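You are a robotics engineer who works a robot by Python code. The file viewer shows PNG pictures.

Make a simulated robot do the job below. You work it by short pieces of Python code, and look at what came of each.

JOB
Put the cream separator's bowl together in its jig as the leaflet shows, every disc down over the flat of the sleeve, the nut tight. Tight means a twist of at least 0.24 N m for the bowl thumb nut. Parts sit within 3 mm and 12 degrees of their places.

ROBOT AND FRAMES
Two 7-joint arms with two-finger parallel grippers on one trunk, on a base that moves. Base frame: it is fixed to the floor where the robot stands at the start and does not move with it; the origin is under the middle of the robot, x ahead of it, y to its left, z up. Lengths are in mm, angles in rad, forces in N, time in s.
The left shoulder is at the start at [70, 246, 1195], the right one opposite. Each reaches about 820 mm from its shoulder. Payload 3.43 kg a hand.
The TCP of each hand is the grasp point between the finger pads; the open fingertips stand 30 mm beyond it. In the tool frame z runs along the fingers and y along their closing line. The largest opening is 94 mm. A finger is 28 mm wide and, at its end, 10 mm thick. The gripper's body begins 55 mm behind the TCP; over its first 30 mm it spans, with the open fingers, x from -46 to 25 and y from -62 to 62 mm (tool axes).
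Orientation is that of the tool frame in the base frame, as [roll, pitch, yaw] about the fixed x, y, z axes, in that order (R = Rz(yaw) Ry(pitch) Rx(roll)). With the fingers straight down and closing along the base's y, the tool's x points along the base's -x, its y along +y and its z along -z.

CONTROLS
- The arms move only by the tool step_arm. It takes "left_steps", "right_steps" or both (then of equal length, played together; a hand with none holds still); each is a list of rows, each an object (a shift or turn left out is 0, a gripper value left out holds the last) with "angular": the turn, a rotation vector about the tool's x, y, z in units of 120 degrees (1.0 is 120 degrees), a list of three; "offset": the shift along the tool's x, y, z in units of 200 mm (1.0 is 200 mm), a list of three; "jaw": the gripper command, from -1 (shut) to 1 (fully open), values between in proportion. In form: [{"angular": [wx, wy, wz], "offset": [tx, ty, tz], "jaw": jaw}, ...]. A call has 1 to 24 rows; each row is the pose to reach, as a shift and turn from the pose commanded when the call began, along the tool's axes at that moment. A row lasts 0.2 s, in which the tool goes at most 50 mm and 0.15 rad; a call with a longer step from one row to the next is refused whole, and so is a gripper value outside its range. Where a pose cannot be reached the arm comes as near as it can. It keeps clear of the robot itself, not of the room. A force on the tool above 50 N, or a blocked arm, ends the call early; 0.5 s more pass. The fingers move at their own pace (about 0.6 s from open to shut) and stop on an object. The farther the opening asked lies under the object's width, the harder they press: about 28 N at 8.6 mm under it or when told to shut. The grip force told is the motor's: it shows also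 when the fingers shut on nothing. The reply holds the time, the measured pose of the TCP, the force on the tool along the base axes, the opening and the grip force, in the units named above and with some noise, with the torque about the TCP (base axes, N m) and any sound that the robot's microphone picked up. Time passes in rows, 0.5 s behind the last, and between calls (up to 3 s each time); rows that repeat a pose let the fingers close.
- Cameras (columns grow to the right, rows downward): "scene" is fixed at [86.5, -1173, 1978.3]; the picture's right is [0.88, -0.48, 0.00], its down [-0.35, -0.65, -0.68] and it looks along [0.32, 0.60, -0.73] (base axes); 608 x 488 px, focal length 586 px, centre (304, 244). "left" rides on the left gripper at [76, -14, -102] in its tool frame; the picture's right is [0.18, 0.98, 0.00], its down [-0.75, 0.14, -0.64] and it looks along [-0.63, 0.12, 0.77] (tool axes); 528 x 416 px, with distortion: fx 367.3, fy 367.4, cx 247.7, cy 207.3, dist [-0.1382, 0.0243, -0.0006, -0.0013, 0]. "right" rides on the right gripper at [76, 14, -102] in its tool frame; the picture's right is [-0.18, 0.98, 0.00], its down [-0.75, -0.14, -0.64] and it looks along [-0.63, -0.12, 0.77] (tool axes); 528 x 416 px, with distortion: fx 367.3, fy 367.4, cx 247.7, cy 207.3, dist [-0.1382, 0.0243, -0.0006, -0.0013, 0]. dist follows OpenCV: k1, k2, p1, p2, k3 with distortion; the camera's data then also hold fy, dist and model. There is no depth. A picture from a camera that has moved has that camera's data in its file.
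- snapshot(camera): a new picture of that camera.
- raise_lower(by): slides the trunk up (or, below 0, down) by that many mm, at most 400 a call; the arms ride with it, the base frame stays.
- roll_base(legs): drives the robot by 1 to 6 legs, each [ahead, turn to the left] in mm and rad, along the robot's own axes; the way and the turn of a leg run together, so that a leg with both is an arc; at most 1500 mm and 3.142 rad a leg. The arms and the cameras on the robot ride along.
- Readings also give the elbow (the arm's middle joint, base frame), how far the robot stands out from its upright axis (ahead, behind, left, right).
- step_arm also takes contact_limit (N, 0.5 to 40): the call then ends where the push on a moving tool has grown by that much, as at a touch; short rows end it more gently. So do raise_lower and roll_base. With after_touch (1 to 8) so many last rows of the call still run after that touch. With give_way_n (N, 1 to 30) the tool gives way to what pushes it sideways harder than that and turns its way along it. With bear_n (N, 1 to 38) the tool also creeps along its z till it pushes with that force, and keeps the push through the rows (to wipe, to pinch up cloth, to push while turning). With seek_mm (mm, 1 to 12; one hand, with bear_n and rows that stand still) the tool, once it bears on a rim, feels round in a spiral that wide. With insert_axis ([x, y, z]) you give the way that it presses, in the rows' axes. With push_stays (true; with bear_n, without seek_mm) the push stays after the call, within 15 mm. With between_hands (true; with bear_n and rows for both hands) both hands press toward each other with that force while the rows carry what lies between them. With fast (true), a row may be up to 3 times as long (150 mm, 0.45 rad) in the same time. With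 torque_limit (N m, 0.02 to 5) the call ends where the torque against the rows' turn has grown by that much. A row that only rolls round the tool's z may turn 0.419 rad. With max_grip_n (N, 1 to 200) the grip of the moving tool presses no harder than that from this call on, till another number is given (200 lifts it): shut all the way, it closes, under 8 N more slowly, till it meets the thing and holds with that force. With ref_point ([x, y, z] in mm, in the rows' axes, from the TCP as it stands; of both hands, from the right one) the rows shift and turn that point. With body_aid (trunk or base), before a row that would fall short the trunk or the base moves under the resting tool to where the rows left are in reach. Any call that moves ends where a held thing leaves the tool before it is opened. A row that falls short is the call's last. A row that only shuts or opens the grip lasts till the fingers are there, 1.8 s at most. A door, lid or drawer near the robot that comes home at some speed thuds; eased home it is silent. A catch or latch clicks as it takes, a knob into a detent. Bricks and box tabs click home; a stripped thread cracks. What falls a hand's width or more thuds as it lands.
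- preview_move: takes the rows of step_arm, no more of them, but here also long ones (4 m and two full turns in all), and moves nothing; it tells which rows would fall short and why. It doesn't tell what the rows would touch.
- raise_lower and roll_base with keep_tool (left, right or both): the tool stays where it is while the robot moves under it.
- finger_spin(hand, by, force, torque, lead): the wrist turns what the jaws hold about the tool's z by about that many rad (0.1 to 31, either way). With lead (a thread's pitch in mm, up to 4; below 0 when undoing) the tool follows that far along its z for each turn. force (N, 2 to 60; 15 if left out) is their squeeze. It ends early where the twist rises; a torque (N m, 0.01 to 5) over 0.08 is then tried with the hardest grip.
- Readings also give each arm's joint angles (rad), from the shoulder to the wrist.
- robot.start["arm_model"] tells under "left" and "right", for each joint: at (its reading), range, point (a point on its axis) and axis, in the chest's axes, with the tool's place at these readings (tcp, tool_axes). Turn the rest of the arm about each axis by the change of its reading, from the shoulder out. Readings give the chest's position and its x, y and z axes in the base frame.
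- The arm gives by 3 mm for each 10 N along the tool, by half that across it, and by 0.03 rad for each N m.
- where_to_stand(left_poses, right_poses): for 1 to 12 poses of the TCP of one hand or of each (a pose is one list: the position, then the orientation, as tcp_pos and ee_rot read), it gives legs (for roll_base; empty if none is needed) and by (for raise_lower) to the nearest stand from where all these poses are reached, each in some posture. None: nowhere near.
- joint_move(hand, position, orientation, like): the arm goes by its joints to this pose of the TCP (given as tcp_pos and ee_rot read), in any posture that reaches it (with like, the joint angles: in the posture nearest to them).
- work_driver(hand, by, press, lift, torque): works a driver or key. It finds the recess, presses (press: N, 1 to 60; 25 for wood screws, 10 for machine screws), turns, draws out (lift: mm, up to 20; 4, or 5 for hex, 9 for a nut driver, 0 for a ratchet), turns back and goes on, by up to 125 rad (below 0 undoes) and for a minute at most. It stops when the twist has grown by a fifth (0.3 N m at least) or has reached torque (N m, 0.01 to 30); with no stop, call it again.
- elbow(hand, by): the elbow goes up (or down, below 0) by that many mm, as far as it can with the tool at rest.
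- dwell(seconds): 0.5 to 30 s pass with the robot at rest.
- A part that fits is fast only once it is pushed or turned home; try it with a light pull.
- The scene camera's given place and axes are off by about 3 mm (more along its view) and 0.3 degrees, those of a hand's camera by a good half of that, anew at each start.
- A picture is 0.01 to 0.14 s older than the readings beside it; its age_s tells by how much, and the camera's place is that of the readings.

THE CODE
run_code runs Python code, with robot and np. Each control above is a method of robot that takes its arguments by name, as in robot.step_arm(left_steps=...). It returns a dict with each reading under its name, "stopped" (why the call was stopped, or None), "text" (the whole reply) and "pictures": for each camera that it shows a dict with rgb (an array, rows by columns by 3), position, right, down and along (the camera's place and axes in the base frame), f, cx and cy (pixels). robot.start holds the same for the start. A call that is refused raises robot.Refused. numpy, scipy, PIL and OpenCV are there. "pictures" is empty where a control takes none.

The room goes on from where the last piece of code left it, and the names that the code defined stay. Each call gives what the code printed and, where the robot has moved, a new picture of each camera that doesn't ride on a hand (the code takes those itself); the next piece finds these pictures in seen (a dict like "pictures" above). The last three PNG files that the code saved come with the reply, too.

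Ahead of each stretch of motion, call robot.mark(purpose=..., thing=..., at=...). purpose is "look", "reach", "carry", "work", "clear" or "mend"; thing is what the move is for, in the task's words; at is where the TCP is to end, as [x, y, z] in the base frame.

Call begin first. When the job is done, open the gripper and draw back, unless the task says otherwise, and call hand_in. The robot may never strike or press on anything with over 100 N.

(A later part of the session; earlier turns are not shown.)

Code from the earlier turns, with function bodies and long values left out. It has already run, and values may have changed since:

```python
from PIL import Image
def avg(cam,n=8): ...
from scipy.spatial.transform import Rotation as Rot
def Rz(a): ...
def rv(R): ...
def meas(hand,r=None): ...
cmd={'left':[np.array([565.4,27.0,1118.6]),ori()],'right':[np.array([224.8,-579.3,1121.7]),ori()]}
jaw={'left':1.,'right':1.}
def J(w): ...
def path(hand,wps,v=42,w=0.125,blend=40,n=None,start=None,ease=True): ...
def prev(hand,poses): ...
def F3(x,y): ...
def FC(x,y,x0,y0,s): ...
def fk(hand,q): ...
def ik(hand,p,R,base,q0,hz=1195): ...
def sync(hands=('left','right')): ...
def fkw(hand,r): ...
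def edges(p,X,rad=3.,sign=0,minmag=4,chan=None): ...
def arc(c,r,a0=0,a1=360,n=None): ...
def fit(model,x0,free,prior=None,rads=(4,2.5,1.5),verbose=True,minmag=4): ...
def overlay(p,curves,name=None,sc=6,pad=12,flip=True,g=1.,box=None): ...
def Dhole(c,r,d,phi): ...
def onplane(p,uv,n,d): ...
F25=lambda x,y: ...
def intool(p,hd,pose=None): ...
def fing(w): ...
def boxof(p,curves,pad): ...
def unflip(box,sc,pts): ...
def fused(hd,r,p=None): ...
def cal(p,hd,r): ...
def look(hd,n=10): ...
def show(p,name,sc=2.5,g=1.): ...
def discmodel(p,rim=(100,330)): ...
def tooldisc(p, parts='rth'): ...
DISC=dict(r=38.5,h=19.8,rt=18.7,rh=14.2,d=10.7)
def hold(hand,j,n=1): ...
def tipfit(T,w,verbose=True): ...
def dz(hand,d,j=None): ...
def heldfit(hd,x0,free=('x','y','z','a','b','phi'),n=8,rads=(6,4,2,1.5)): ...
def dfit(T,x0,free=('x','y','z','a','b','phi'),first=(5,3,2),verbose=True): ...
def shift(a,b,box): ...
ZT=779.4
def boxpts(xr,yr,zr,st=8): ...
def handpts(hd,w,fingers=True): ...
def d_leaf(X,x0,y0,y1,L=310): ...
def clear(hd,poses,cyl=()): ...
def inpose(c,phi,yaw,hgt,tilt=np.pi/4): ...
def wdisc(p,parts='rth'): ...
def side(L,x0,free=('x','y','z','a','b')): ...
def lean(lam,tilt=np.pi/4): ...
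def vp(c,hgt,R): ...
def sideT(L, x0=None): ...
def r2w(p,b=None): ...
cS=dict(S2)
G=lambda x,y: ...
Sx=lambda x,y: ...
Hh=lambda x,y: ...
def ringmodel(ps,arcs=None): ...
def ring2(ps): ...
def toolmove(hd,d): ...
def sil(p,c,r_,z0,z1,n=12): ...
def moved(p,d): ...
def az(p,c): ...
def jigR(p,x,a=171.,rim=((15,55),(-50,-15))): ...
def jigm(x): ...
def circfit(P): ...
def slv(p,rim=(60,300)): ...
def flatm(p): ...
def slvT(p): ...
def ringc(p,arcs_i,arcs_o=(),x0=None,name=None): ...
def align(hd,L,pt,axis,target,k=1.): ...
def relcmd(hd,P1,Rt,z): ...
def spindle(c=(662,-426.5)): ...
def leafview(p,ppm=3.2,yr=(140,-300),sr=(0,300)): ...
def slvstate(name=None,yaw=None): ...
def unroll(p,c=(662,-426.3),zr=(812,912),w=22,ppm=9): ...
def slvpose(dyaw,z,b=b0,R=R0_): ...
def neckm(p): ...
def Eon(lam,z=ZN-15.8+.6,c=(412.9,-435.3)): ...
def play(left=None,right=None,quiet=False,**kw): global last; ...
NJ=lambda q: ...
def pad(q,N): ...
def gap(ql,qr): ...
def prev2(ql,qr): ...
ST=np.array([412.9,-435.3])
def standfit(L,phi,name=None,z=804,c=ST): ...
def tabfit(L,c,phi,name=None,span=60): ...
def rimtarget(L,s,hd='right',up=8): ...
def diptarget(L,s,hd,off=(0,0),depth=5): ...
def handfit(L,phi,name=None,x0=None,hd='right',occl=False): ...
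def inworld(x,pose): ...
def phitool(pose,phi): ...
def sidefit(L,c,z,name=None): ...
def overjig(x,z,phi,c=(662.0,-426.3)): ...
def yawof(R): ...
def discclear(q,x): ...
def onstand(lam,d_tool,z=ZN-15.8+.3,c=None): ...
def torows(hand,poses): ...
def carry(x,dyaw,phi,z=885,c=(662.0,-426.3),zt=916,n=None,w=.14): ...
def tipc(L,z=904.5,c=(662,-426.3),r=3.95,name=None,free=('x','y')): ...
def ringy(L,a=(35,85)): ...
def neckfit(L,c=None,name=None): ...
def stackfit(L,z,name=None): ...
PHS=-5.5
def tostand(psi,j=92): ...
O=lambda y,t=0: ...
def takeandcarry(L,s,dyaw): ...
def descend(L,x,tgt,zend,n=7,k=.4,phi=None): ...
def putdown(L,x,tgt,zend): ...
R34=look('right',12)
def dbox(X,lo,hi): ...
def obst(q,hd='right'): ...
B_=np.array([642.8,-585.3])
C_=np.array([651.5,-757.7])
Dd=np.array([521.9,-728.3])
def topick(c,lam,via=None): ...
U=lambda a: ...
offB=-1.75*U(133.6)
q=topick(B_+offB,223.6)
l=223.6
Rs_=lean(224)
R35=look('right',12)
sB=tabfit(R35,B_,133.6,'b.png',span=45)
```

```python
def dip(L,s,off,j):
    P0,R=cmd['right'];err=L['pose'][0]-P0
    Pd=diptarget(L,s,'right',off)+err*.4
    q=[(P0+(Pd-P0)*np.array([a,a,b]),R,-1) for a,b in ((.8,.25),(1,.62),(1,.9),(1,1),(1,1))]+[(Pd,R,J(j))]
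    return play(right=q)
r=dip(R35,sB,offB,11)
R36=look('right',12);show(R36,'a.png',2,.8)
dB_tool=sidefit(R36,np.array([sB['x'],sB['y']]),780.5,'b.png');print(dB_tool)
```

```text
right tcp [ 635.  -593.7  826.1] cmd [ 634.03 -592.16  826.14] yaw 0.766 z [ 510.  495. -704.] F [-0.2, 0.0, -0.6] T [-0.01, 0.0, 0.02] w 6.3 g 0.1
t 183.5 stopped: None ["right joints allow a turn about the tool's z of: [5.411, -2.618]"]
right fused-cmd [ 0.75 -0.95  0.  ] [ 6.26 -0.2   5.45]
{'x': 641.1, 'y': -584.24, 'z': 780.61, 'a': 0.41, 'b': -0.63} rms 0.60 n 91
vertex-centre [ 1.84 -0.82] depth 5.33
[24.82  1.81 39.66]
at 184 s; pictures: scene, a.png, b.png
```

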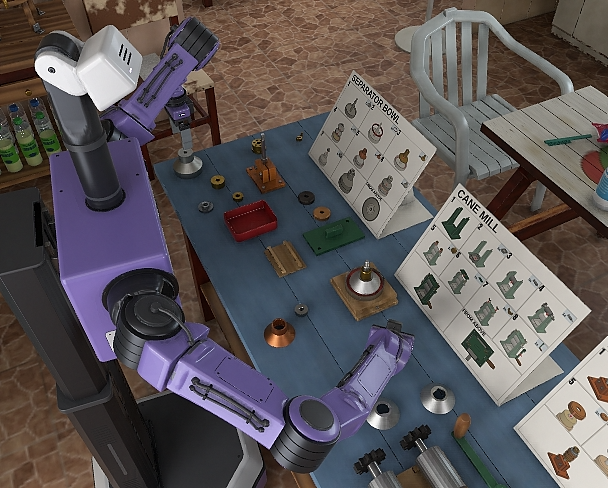

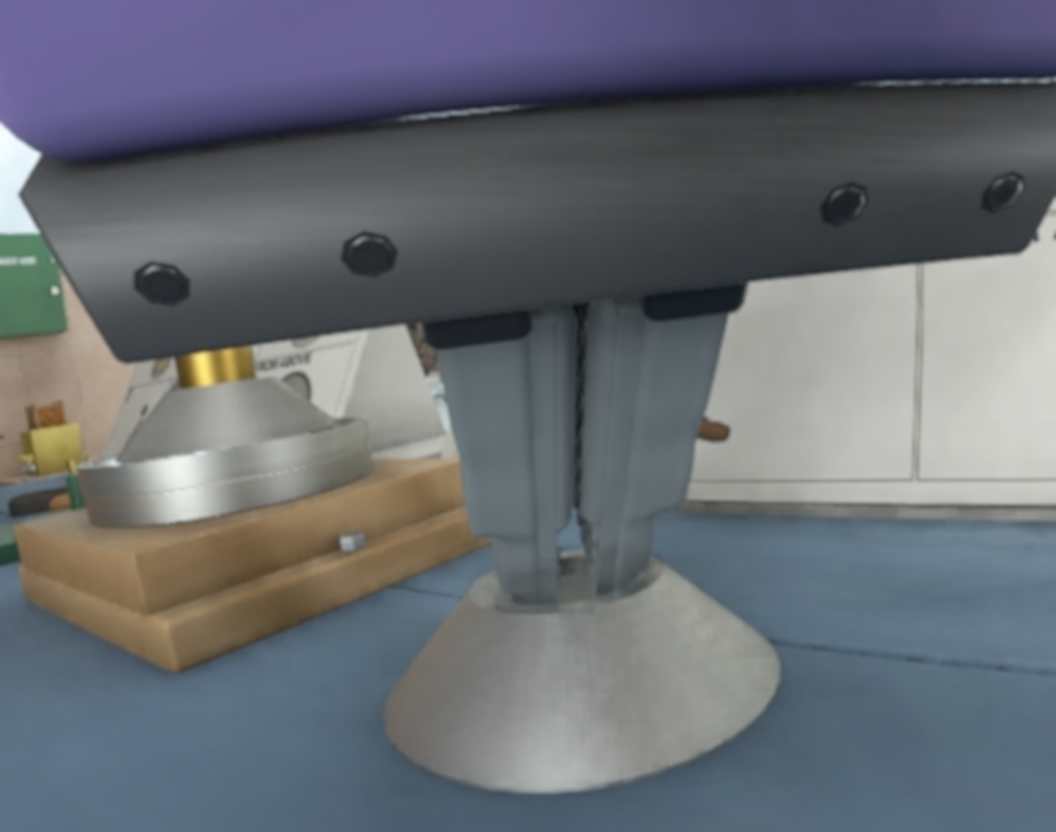

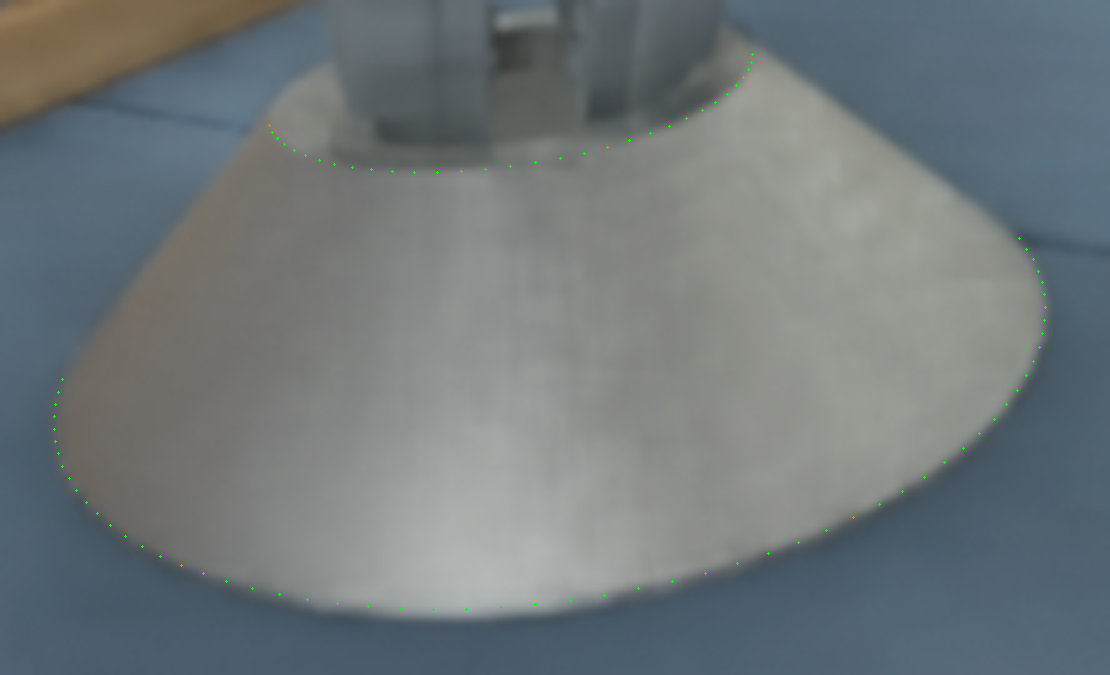

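```python
def cucheck():
    S2=dict(cS);S2['rgb']=avg('scene',12)['rgb']
    x=fit(wdisc(S2,'r'),dict(DISC,x=413.1,y=-435.3,z=ZT,phi=0,rims=[(140,330)]),['x','y'],rads=(3,2));return np.array([x['x'],x['y']])
cu=cucheck()
ST=np.array([413.6,-435.5])
def toneck(lam,d_tool,w=.12,via=None):
    P0,R0_=cmd['right'];Pe,Re,_=onstand(lam,d_tool,804.8);Ph=onstand(lam,d_tool,846)[0]
    y0=yawof(R0_);y1=lam-180
    wp=[(P0+[0,0,42],O(y0+(y1-y0)*.05,45),None)]+(via or [])+[(Ph,Re,None),(Pe+[0,0,9],Re,None)]
    q=NJ(path('right',wp,v=32,w=w,blend=24))
    return q+[(Pe+[0,0,3],Re,None),(Pe,Re,None),(Pe,Re,None),(Pe,Re,-1)]
q=toneck(224,dB_tool);o=np.array([p+R@dB_tool for p,R,j in q]);print(np.round([np.linalg.norm(o[:,:2]-ST,axis=1),o[:,2]]));obst(q);prev('right',q)
if np.linalg.norm(cu-ST)<2.5:
    robot.mark(purpose='carry',thing='steel disc',at=q[-1][0].round().tolist())
    r=play(right=q)
    R37=look('right',12);show(R37,'a.png',2,.8)
    c=R37['pose'][0]+R37['pose'][1]@dB_tool;sidefit(R37,c[:2],804);
```

```text
{'x': 417.58, 'y': -436.42} rms 0.17 n 63
[[271. 261. 230. 198. 167. 135. 104.  72.  41.   9.   0.   0.   0.   0.   0.   0.]
 [796. 821. 826. 829. 832. 834. 837. 840. 842. 844. 825. 814. 808. 805. 805. 805.]]
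gears,crank,leaflet,jig,spindle,nut [ 97. 133. 106.  47. 102.  62.]
every row is in reach
at 184 s; pictures: scene
```

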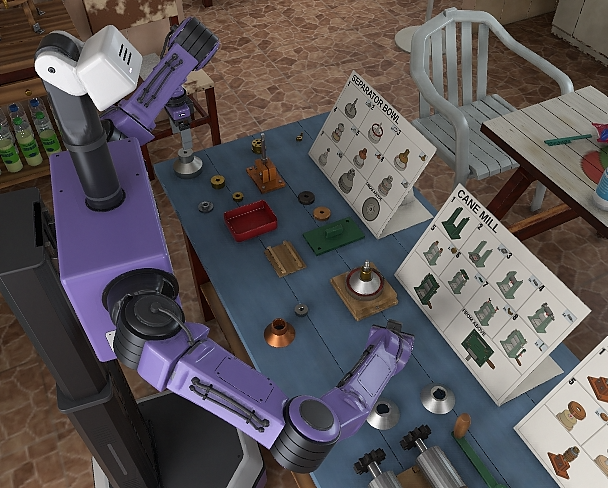

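```python
S2=dict(cS);S2['rgb']=avg('scene',20)['rgb']
cur=[arc((413.1,-435.3,ZT),38.5),arc((413.1,-435.3,819.8),18)]
Image.fromarray(np.hstack([overlay(p,cur,None,12,10) for p in (cS,S2)])).save('a.png')
overlay(R34,cur,'b.png',8,10);
print(fit(wdisc(cS,'r'),dict(DISC,x=413.1,y=-435.3,z=ZT,phi=0,rims=[(140,330)]),['x','y'],rads=(3,2))['x'])
```

```text
{'x': 414.0, 'y': -435.36} rms 0.21 n 63
413.99766937323085
at 184 s; pictures: a.png, b.png
```

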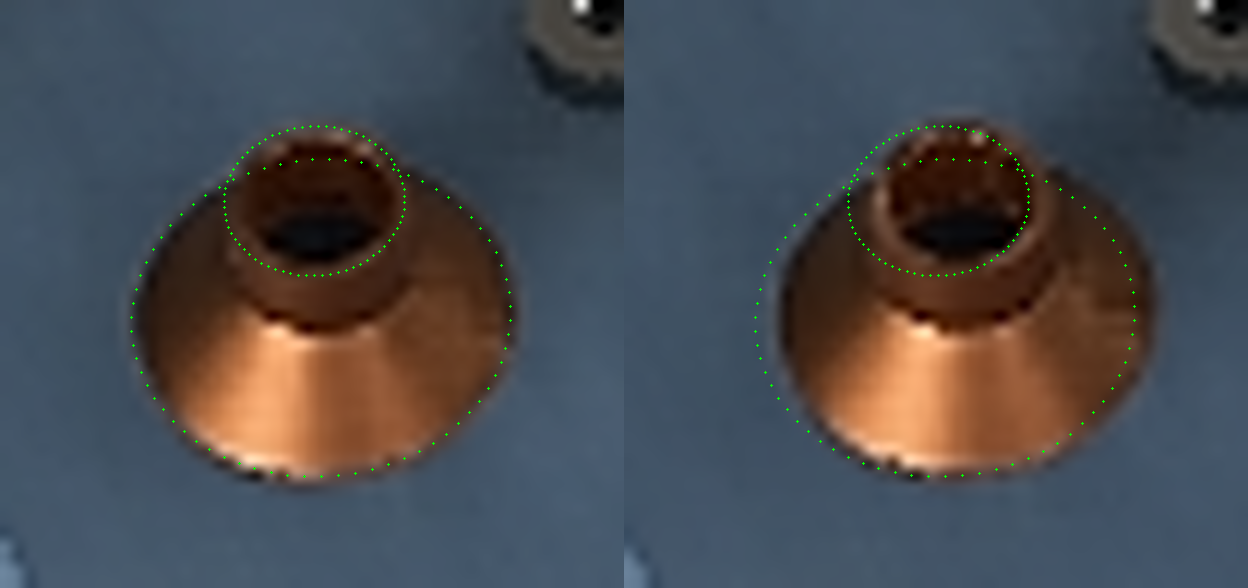

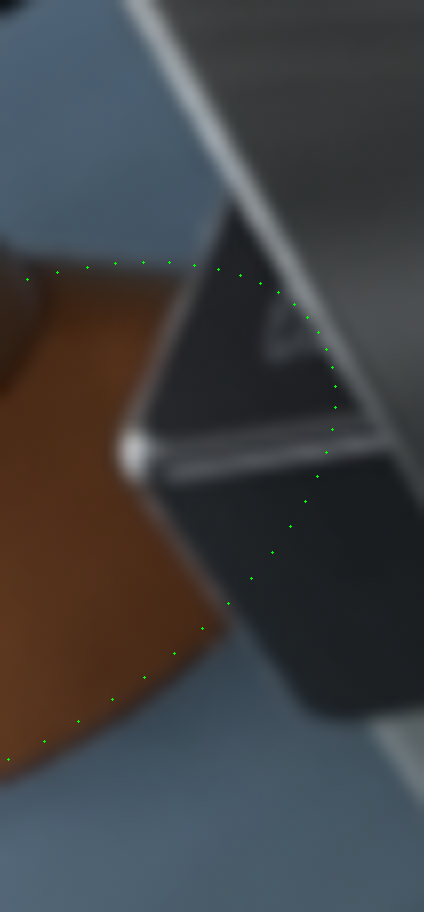

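```python
ST=cu+[-.5,0]
q=toneck(224,dB_tool);prev('right',q)
robot.mark(purpose='carry',thing='steel disc',at=q[-1][0].round().tolist())
r=play(right=q)
R37=look('right',12);show(R37,'a.png',2,.8)
c=R37['pose'][0]+R37['pose'][1]@dB_tool;print(c);sidefit(R37,c[:2],804);
```

```text
every row is in reach
right tcp [ 411.9 -446.4  851.3] cmd [ 410.78 -445.01  850.39] yaw 0.770 z [ 509.  494. -705.] F [0.3, 0.0, 0.5] T [0.0, 0.02, 0.02] w 0.0 g 16.8
t 187.2 stopped: None ["right joints allow a turn about the tool's z of: [2.793, -4.363]"]
right fused-cmd [ 1.74 -1.19  0.5 ] [ 2.39 -1.85  2.5 ]
[ 418.88 -437.49  805.33]
{'x': 418.28, 'y': -437.58, 'z': 804.64, 'a': 1.42, 'b': -2.04} rms 0.57 n 94
vertex-centre [ 2.42 -0.68] depth 4.63
at 187 s; pictures: scene, a.png
```

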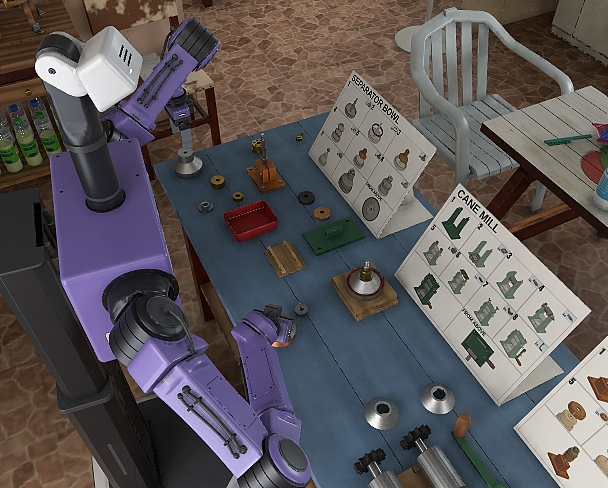

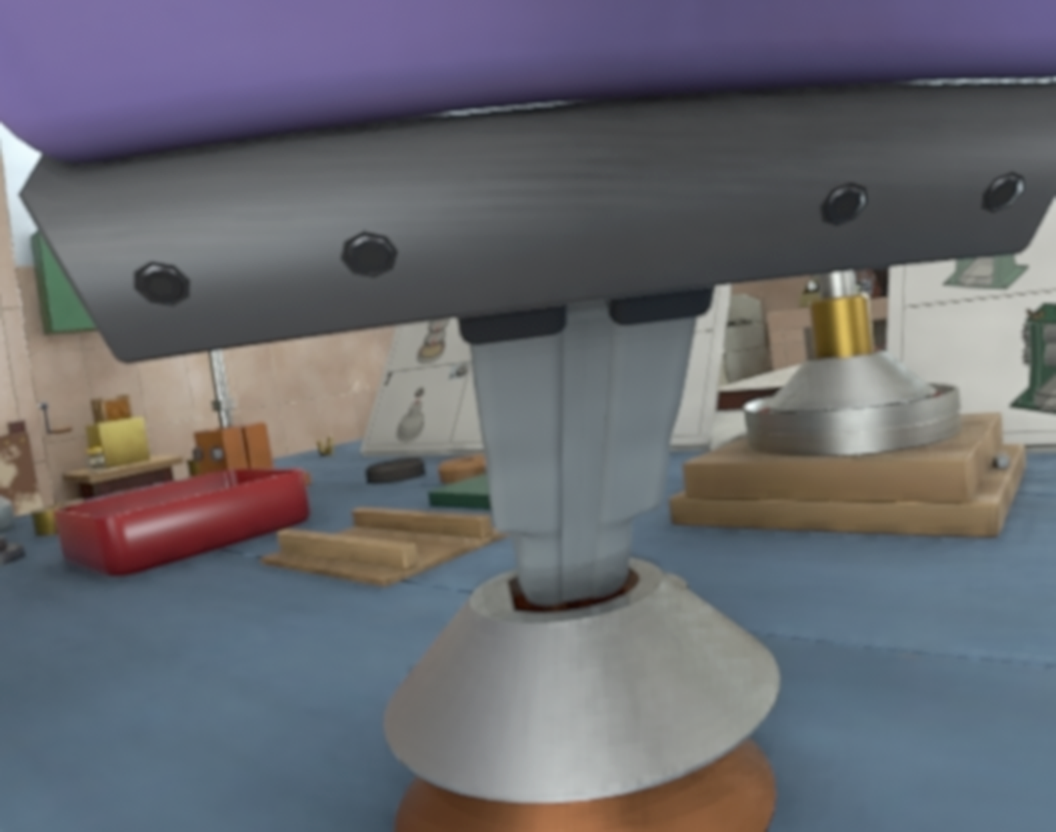

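```python
def upright(psi,c):
    P0,R0_=cmd['right']
    return [(P0+[0,0,11],R0_,-1)]+path('right',[(np.r_[(P0[:2]+c)/2,869],None,J(40)),(np.r_[c,866],O(psi),J(92))][1:],v=20,w=.135,start=(P0+[0,0,19],R0_,J(10)))
q=upright(89,np.array([417.5,-436.8]));print(len(q),[round((handpts('right',10)@R.T+p)[:,2].min()) for p,R,j in q]);prev('right',q)
robot.mark(purpose='reach',thing='steel disc',at=[418,-437,826])
r=play(right=q)
R38=look('right',12);sB2=standfit(R38,134,'a.png',c=np.array([417.8,-437.2]))
```

```text
11 [830, 837, 836, 835, 834, 834, 834, 834, 835, 836, 836]
every row is in reach
right tcp [ 418.3 -436.8  868.1] cmd [ 417.5 -436.8  866. ] yaw 1.549 z [    2.     9. -1000.] F [2.0, -0.2, -0.3] T [0.01, 0.0, 0.02] w 92.1 g 0.1
t 189.7 stopped: None ["right joints allow a turn about the tool's z of: [2.618, -3.316]"]
right fused-cmd [ 1.12 -0.16  1.72] [ 7.32 -2.63 -4.06]
{'x': 418.12, 'y': -437.29, 'z': 804.1, 'a': -0.5, 'b': 0.11, 'phi': 134.58} rms 0.23 n 193
at 190 s; pictures: scene, a.png
```

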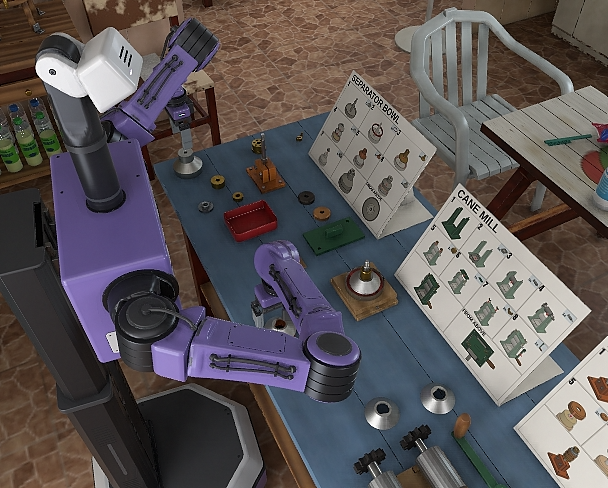

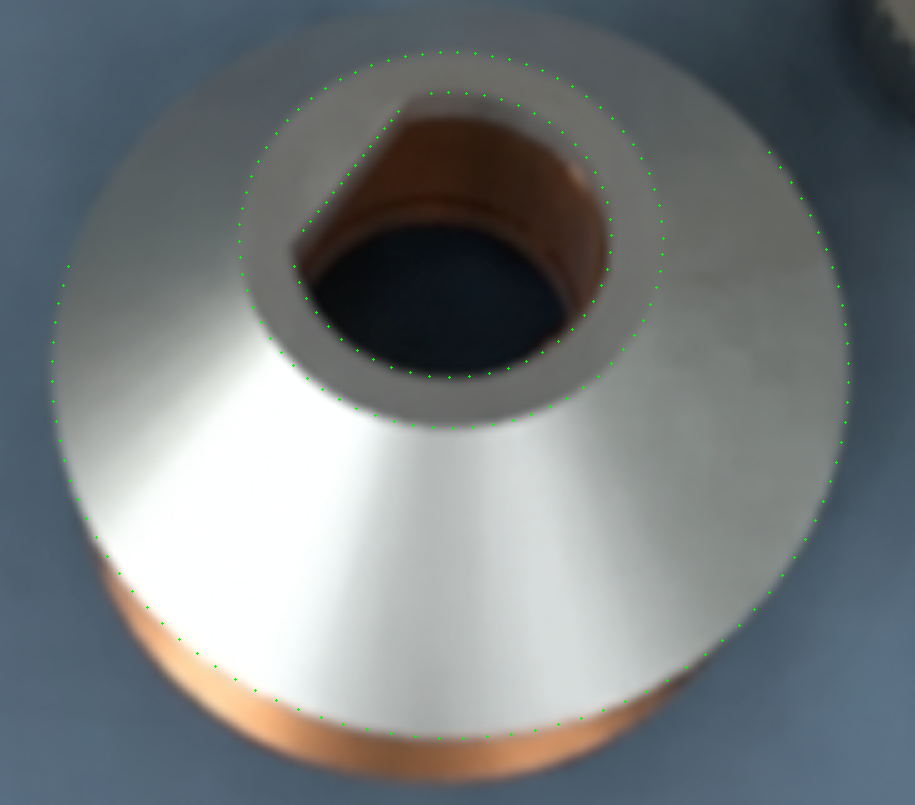

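```python
def rimtarget(L,s,hd='right',up=8):
    Pn,Rn=L['pose'];return cmd[hd][0]+np.array([s['x'],s['y'],s['z']-up+30])-Pn+(Pn-cmd[hd][0])*.5
def carry(x,dyaw,phi,z=885,c=(662.0,-426.3),zt=917,n=None,w=.14):
    P0,R0_=cmd['right'];Pe,Re=overjig(x,z,phi,c);Pt=overjig(x,zt,phi,c)[0]
    d=(yawof(Re)-yawof(R0_)-dyaw+180)%360-180+dyaw
    pos=path('right',[(P0+[0,0,50],R0_,None),(np.r_[(P0*.55+Pt*.45)[:2],Pt[2]+2],R0_,None),(Pt+[0,0,6],R0_,None),(Pe,R0_,None)],v=30,blend=22,n=n or max(14,int(np.ceil(abs(np.radians(d))/w+1.2))))
    N=len(pos);wt=np.ones(N);wt[0]=.5;wt[-1]=.5;f=np.cumsum(wt)/wt.sum()
    dR=rv(Re@(Rz(np.radians(d))@R0_).T)
    return [(p[0],Rot.from_rotvec(dR*s).as_matrix()@Rz(np.radians(d*s))@R0_,None) for p,s in zip(pos,f)]
def fetch(L,s,dyaw):
    q1,q2,xp=takeandcarry(L,s,dyaw);print(len(q1),len(q2));discclear(q2,xp)
    t=robot.preview_move(right_steps=torows('right',[q1[-1]]+q2[:23]))['text'];print(t)
    if 'every row' not in t: return
    r=play(right=q1)
    if not 70<r['right_width']<78: return
    robot.mark(purpose='carry',thing='steel disc',at=[662,-426,862])
    r=play(right=q2)
    L2_=look('right',12);h=handfit(L2_,0,'a.png',x0=dfit(intool(L2_,'right'),dict(xp,rims=[(-75,75)]),verbose=False));print(inworld(h,L2_['pose']))
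    c=ringy(L2_,(10,85));t=tipc(L2_,c=c+[.4,0],z=904.8,name='b.png')
    return L2_,h,t
R39,hB,t39=fetch(R38,sB2,-140)
```

```text
7 19
[[245. 245. 241. 228. 212. 195. 178. 162. 145. 126. 107.  88.  68.  49.  30.  10.   0.   0.   0.]
 [813. 831. 849. 863. 873. 883. 893. 903. 912. 918. 920. 920. 921. 922. 922. 921. 906. 892. 885.]
 [  1.   1.   4.  17.  34.  50.  67.  83. 100. 119. 138. 157. 177. 196. 216. 235. 245. 245. 245.]]
every row is in reach
right tcp [ 419.  -438.2  825.6] cmd [ 417.56 -437.21  825.04] yaw 1.558 z [   -1.     6. -1000.] F [-0.8, -0.5, -0.5] T [0.03, -0.01, -0.02] w 74.5 g 27.6
t 191.6 stopped: None ["right joints allow a turn about the tool's z of: [2.618, -3.316]"]
right tcp [ 661.1 -427.9  906.9] cmd [ 661.99 -426.79  906.6 ] yaw -0.893 z [    2.     4. -1000.] F [0.2, 0.0, -0.1] T [0.0, 0.03, -0.04] w 74.5 g 28.3
t 196.0 stopped: None ["right joints allow a turn about the tool's z of: [1.396, -5.236]"]
right fused-cmd [ 0.11 -0.97  0.4 ] [ 4.85 -2.53  3.48]
{'x': -0.62, 'y': 0.11, 'z': 22.14, 'a': 1.04, 'b': 0.28, 'phi': 134.97} rms 0.31 n 152
(array([ 662.64, -428.07,  884.86]), array([0.01, 0.  , 1.  ]), np.float64(-6.088970691749378))
{'x': 662.36, 'y': -426.58} rms 0.67 n 138
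{'x': 662.57, 'y': -426.31} rms 0.57 n 39
at 196 s; pictures: scene, a.png, b.png
```

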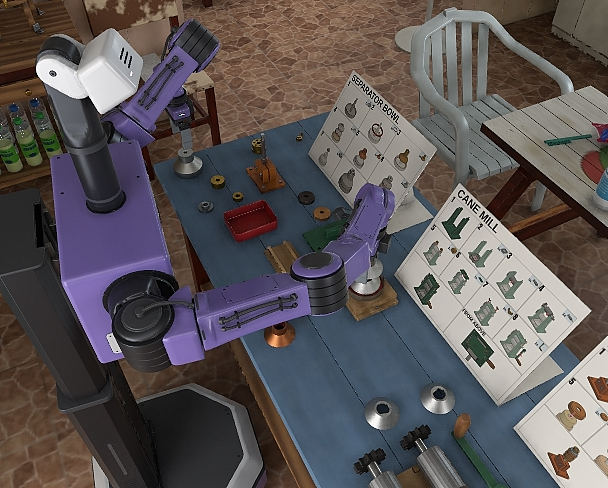

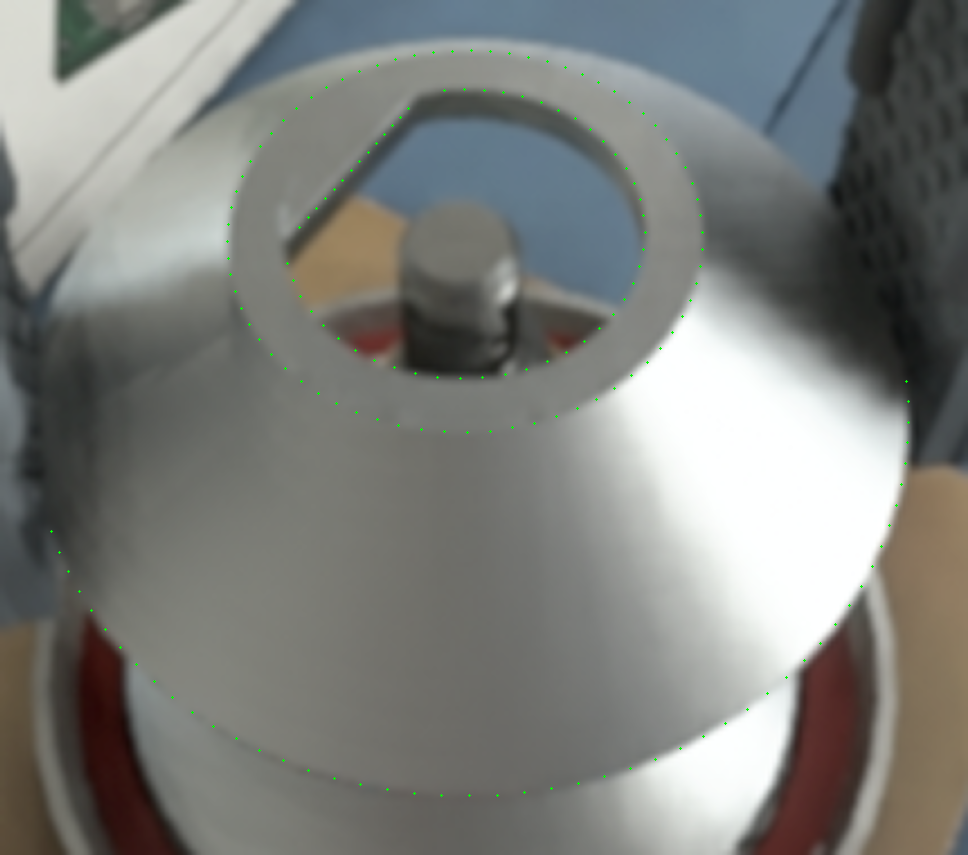

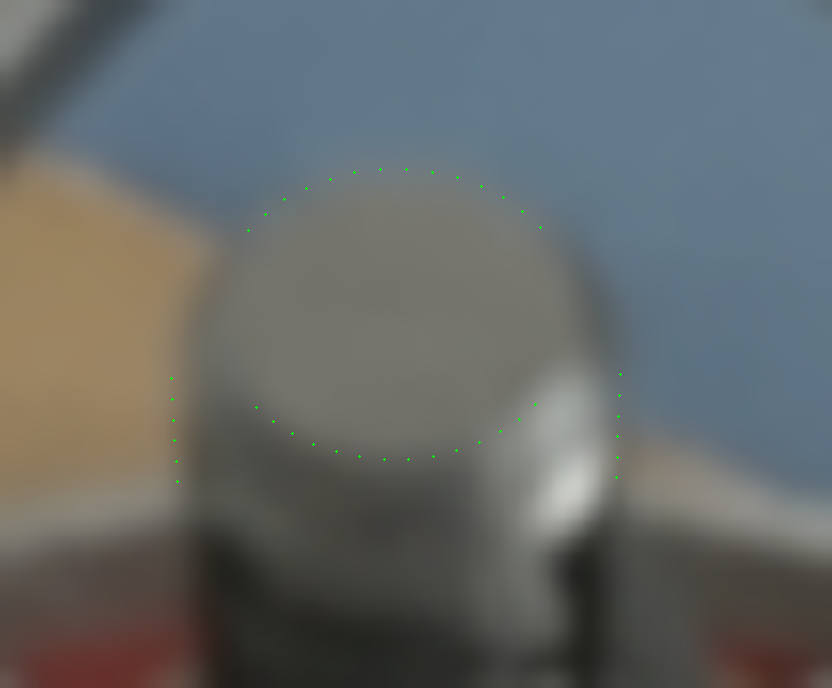

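```python
def descend(L,x,tgt,zend,n=7,k=.5,phi=None):
    c,a,f=inworld(x,L['pose']);P0,R0_=cmd['right'];err=(L['pose'][0]-P0);hub=c+17.5*a
    d=np.r_[tgt-hub[:2]+(1-k)*err[:2],0];R=Rz(np.radians(((PHS if phi is None else phi)-f+180)%360-180))@R0_
    print('shift',d,'flat',f)
    zs=np.linspace(c[2]-6,zend,n)
    return [(P0+d+[0,0,z-c[2]+err[2]*.5],R,None) for z in zs]
r=putdown(R39,hB,t39[:2],839.5)
R40=look('right',12);show(R40,'a.png',2,.8);k3=stackfit(R40,832.5)
```

```text
shift [-0.27  1.23  0.  ] flat -6.088970691749378
right tcp [ 662.3 -426.3  861.8] cmd [ 661.72 -425.56  861.44] yaw -0.883 z [    1.     5. -1000.] F [-0.1, 0.1, 0.0] T [-0.02, 0.02, 0.0] w 74.5 g 27.9
t 198.2 stopped: None ["right joints allow a turn about the tool's z of: [1.047, -5.061]"]
right tcp [ 662.5 -426.3  861.5] cmd [ 661.72 -425.56  861.44] yaw -0.883 z [    1.     5. -1000.] F [0.3, 0.0, 0.3] T [0.02, -0.04, 0.0] w 88.8 g 0.2
t 198.7 stopped: None ["right joints allow a turn about the tool's z of: [1.047, -5.061]"]
right fused-cmd [ 0.98 -1.09  0.46] [ 5.05 -0.97  2.35]
{'x': 662.5, 'y': -426.53, 'z': 832.55, 'a': 0.36, 'b': 0.17} rms 0.42 n 101
at 199 s; pictures: scene, a.png
```

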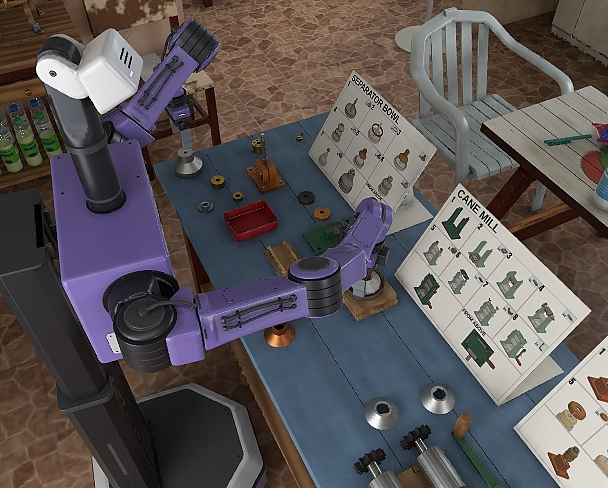

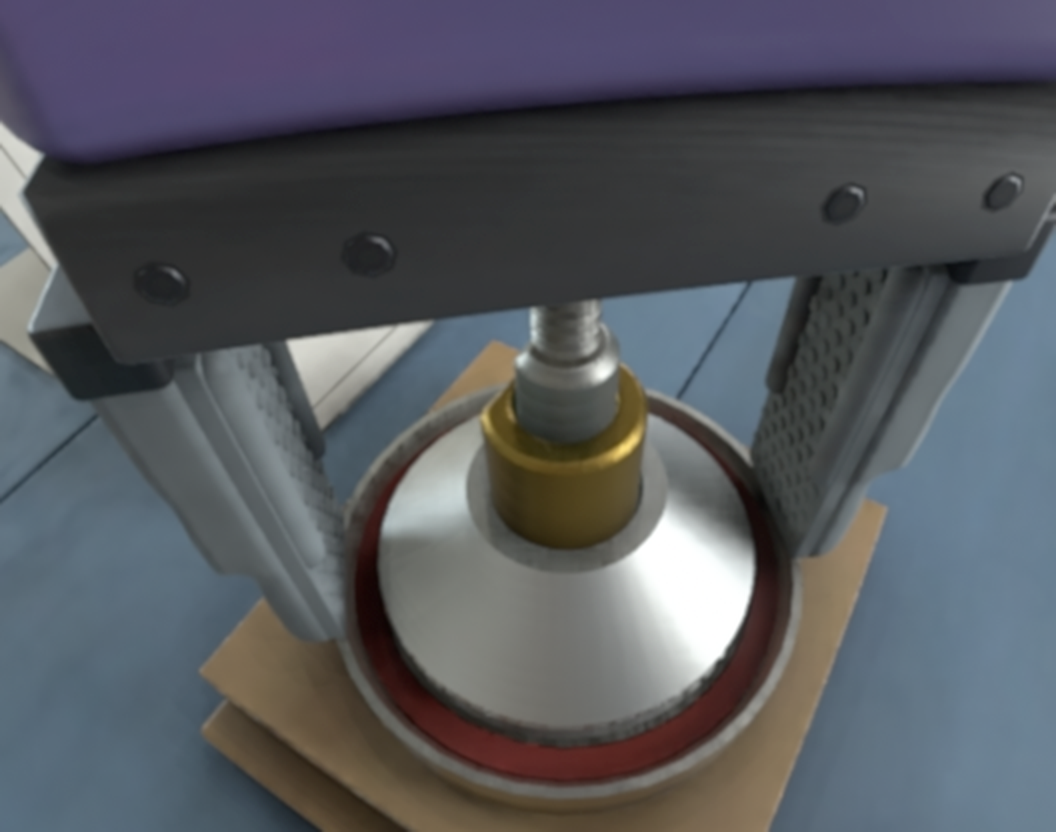

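```python
cu=cucheck()
q=topick(C_,119);print(len(q));obst(q[3:]);l=119
base=q[::2]+[(vp(C_,14,lean(l)),lean(l),-1),(vp(C_,70,lean(l)),lean(l),-1)]
for ls in (119,150,180,195,205,215):
    print(ls,end=' ')
    prev('right',base+[(vp((C_+ST)/2+[20,0],75,lean((l+ls)/2)),lean((l+ls)/2),-1),(vp(ST,80,lean(ls)),lean(ls),-1),(vp(ST,38,lean(ls)),lean(ls),-1)])
```

```text
{'x': 417.62, 'y': -436.61} rms 0.20 n 63
13
gears,crank,leaflet,jig,spindle,nut [ 71.  57. 104.  86.  19. 181.]
119 every row is in reach
150 every row is in reach
180 every row is in reach
195 every row is in reach
205 right hand would fall short: row 11 (row 11: joint 4 at its end (1 is at the shoulder); short by 9.0 mm and 0.035 rad; another posture of the arm reaches the last pose; with body_aid the robot looks for a place from which the rows are in reach)
215 every row is in reach
at 199 s; pictures: scene
```

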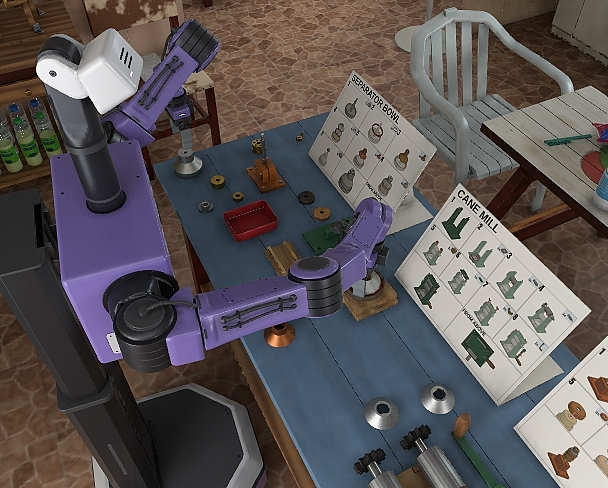

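```python
prev('right',q)
robot.mark(purpose='reach',thing='steel disc',at=vp(C_,15,lean(119)).round().tolist())
r=play(right=q);print(r['right_joint angles'],r['right_elbow'])
R41=look('right',12);show(R41,'a.png',2,.8)
sC=tabfit(R41,C_,96.7,'b.png',span=45)
```

```text
every row is in reach
right tcp [ 646.7 -749.2  842.7] cmd [ 646.02 -747.8   843.51] yaw -1.064 z [ 343. -617. -709.] F [-0.2, 0.2, -0.2] T [0.03, -0.03, 0.01] w 0.0 g 21.6
t 201.9 stopped: None ["right joints allow a turn about the tool's z of: [0.349, -5.585]"]
[1.689, 0.508, 0.723, 1.44, -1.813, -1.332, 2.592] [360.0, -753.8, 1203.7]
right fused-cmd [ 0.87 -0.97 -0.4 ] [2.23 1.43 1.53]
{'x': 650.62, 'y': -756.3, 'z': 780.67} rms 0.25 n 85
vertex [ 652.34 -758.59  811.97]
at 202 s; pictures: scene, a.png, b.png
```

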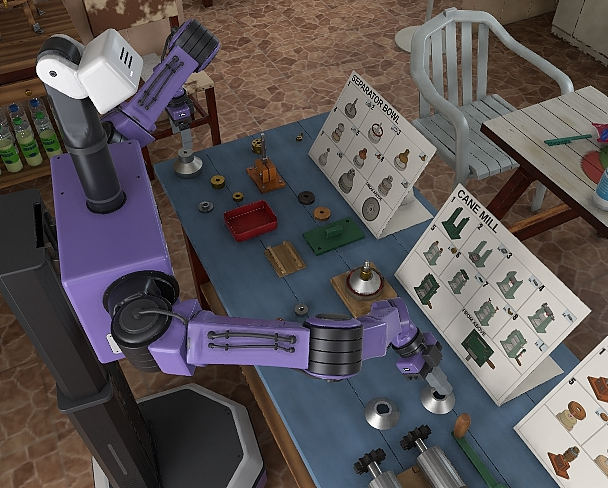

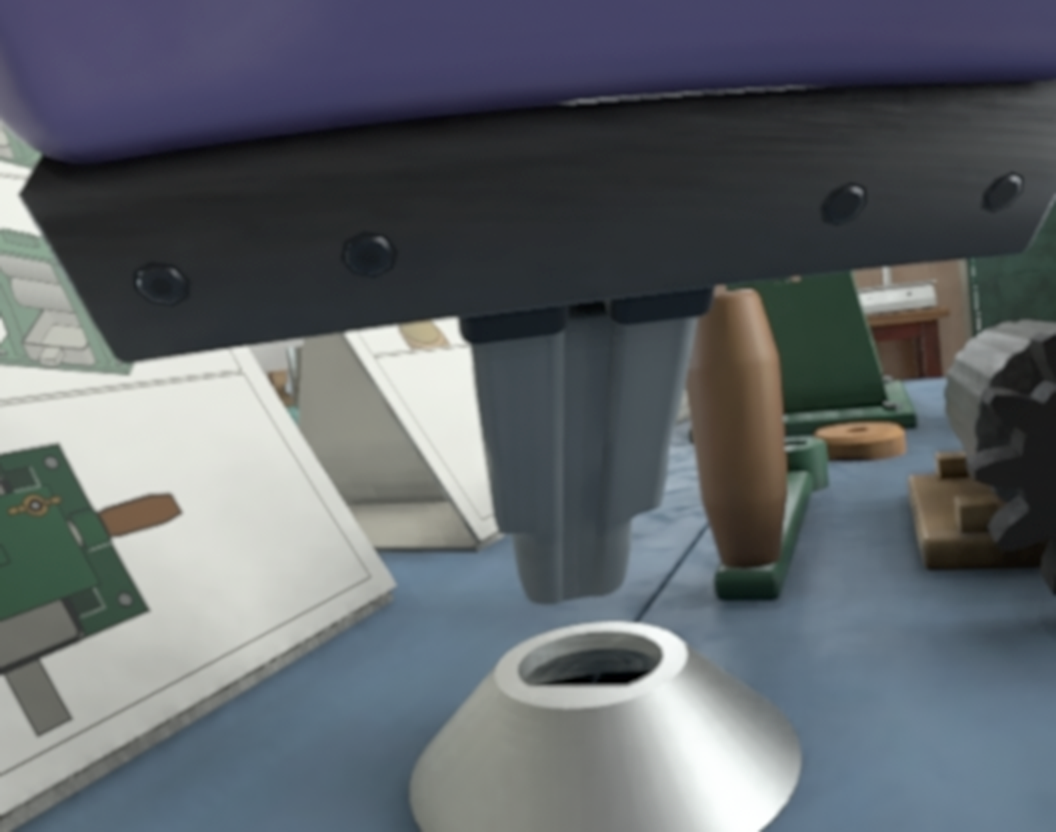

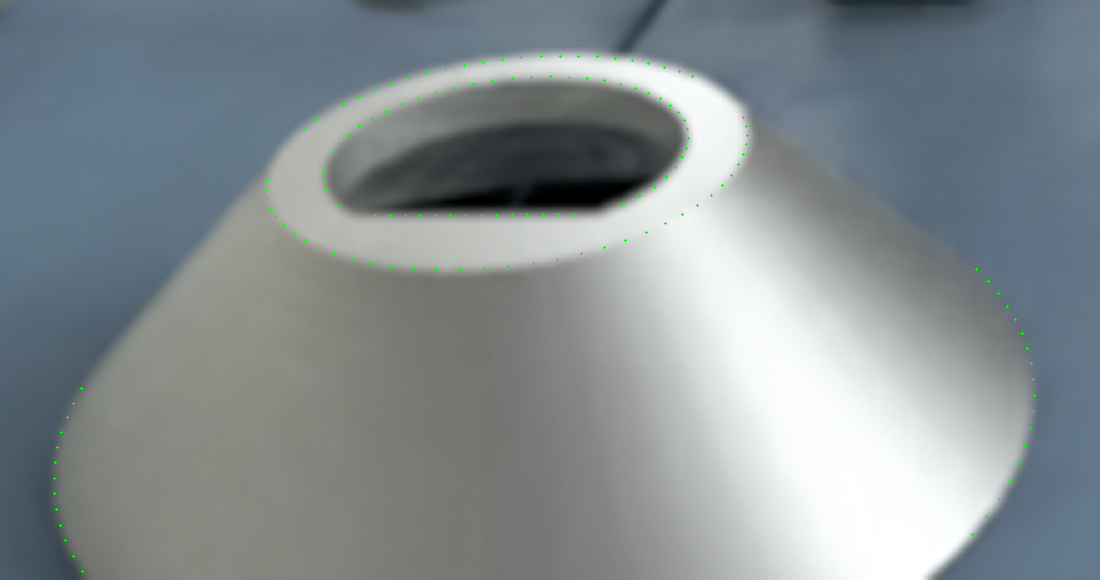

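```python
r=dip(R41,sC,-.4*U(96.7),14)
R42=look('right',12);show(R42,'a.png',1.6,.8)
dC_tool=sidefit(R42,np.array([sC['x'],sC['y']]),780.5);print(dC_tool)
ST=cu+[-.3,0]
for l in (119,130,140):
    q=toneck(l,dC_tool);print(l,len(q));obst(q);prev('right',q)
```

```text
right tcp [ 645.4 -747.4  826.8] cmd [ 644.69 -746.29  826.85] yaw -1.063 z [ 343. -616. -709.] F [-0.9, -0.2, -0.1] T [-0.01, 0.0, 0.0] w 9.9 g 0.0
t 207.9 stopped: None ["right joints allow a turn about the tool's z of: [0.349, -5.585]"]
right fused-cmd [ 1.41 -0.75 -0.09] [2.79 1.21 2.27]
{'x': 650.82, 'y': -755.7, 'z': 781.01, 'a': -0.25, 'b': 0.04} rms 0.28 n 90
vertex-centre [ 0.75 -1.14] depth 5.20
[25.26 -0.1  39.4 ]
119 20
gears,crank,leaflet,jig,spindle,nut [ 69.  54.  99.  70. 114.  55.]
every row is in reach
130 20
gears,crank,leaflet,jig,spindle,nut [ 69.  54.  99.  78. 121.  56.]
every row is in reach
140 20
gears,crank,leaflet,jig,spindle,nut [ 69.  54.  99.  83. 127.  57.]
every row is in reach
at 208 s; pictures: scene, a.png
```

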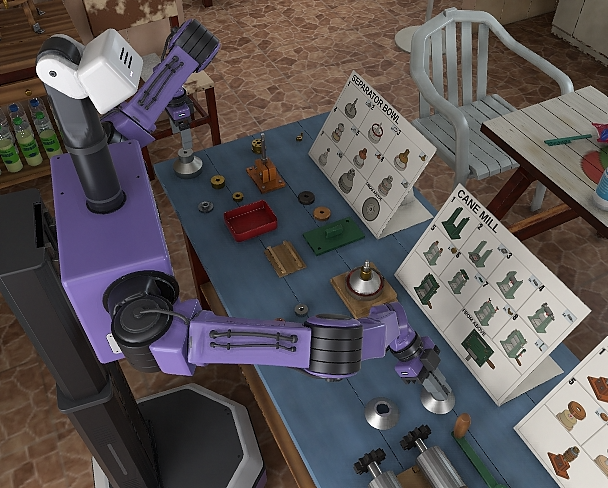

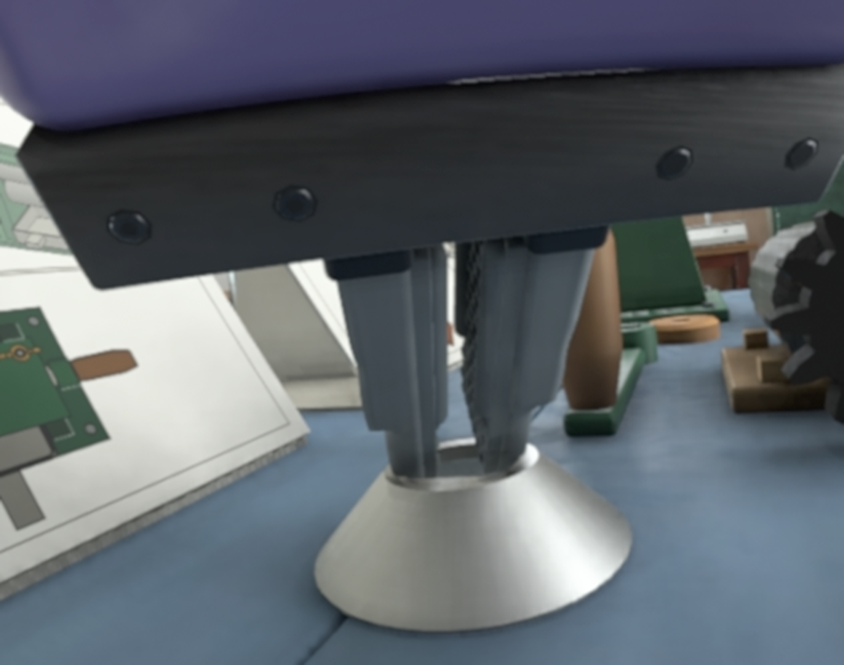

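```python
def setandturn(lam,d_tool,flat,psi):
    q=toneck(lam,d_tool)
    robot.mark(purpose='carry',thing='steel disc',at=q[-1][0].round().tolist())
    r=play(right=q)
    if 'out of reach' in r['text'] or r['stopped']: return
    L=look('right',8);show(L,'b.png',1.6,.8)
    c=L['pose'][0]+L['pose'][1]@d_tool;d=sidefit(L,c[:2],804);c=L['pose'][0]+L['pose'][1]@d;print(c)
    if abs(c[2]-804.3)>2.5: return
    q=upright(psi,c[:2]);print(len(q),[round((handpts('right',10)@R.T+p)[:,2].min()) for p,R,j in q])
    t=robot.preview_move(right_steps=torows('right',q))['text'];print(t)
    if 'every row' not in t: return
    robot.mark(purpose='reach',thing='steel disc',at=[round(c[0]),round(c[1]),826])
    r=play(right=q)
    L=look('right',12);return L,standfit(L,flat,'a.png',c=c[:2])
out=setandturn(130,dC_tool,107.7,62.7)
```

```text
right tcp [ 412.6 -429.3  851.6] cmd [ 410.97 -428.88  850.52] yaw -0.873 z [ 456. -541. -707.] F [-0.1, -0.2, 0.3] T [0.0, 0.03, 0.0] w 0.1 g 0.1
t 212.7 stopped: None ["right joints allow a turn about the tool's z of: [0.349, -5.76]"]
right fused-cmd [ 1.55 -0.78  1.07] [ 2.71 -2.58 -0.61]
{'x': 418.09, 'y': -436.47, 'z': 805.33, 'a': -1.63, 'b': -1.42} rms 0.63 n 94
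vertex-centre [ 1.77 -1.78] depth 4.66
[ 418.09 -436.47  805.33]
18 [830, 838, 837, 836, 835, 834, 833, 833, 832, 832, 832, 833, 833, 833, 834, 835, 836, 836]
every row is in reach
right tcp [ 419.3 -437.3  867. ] cmd [ 418.09 -436.47  866.  ] yaw 1.096 z [   -0.     3. -1000.] F [0.0, -0.3, -0.3] T [0.01, -0.01, -0.02] w 90.4 g 0.0
t 216.8 stopped: None ["right joints allow a turn about the tool's z of: [2.094, -4.014]"]
right fused-cmd [ 1.75 -1.45  1.03] [2.09 1.64 1.96]
{'x': 418.06, 'y': -436.89, 'z': 804.02, 'a': -0.44, 'b': 0.14, 'phi': 103.03} rms 0.20 n 193
at 217 s; pictures: scene, b.png, a.png
```

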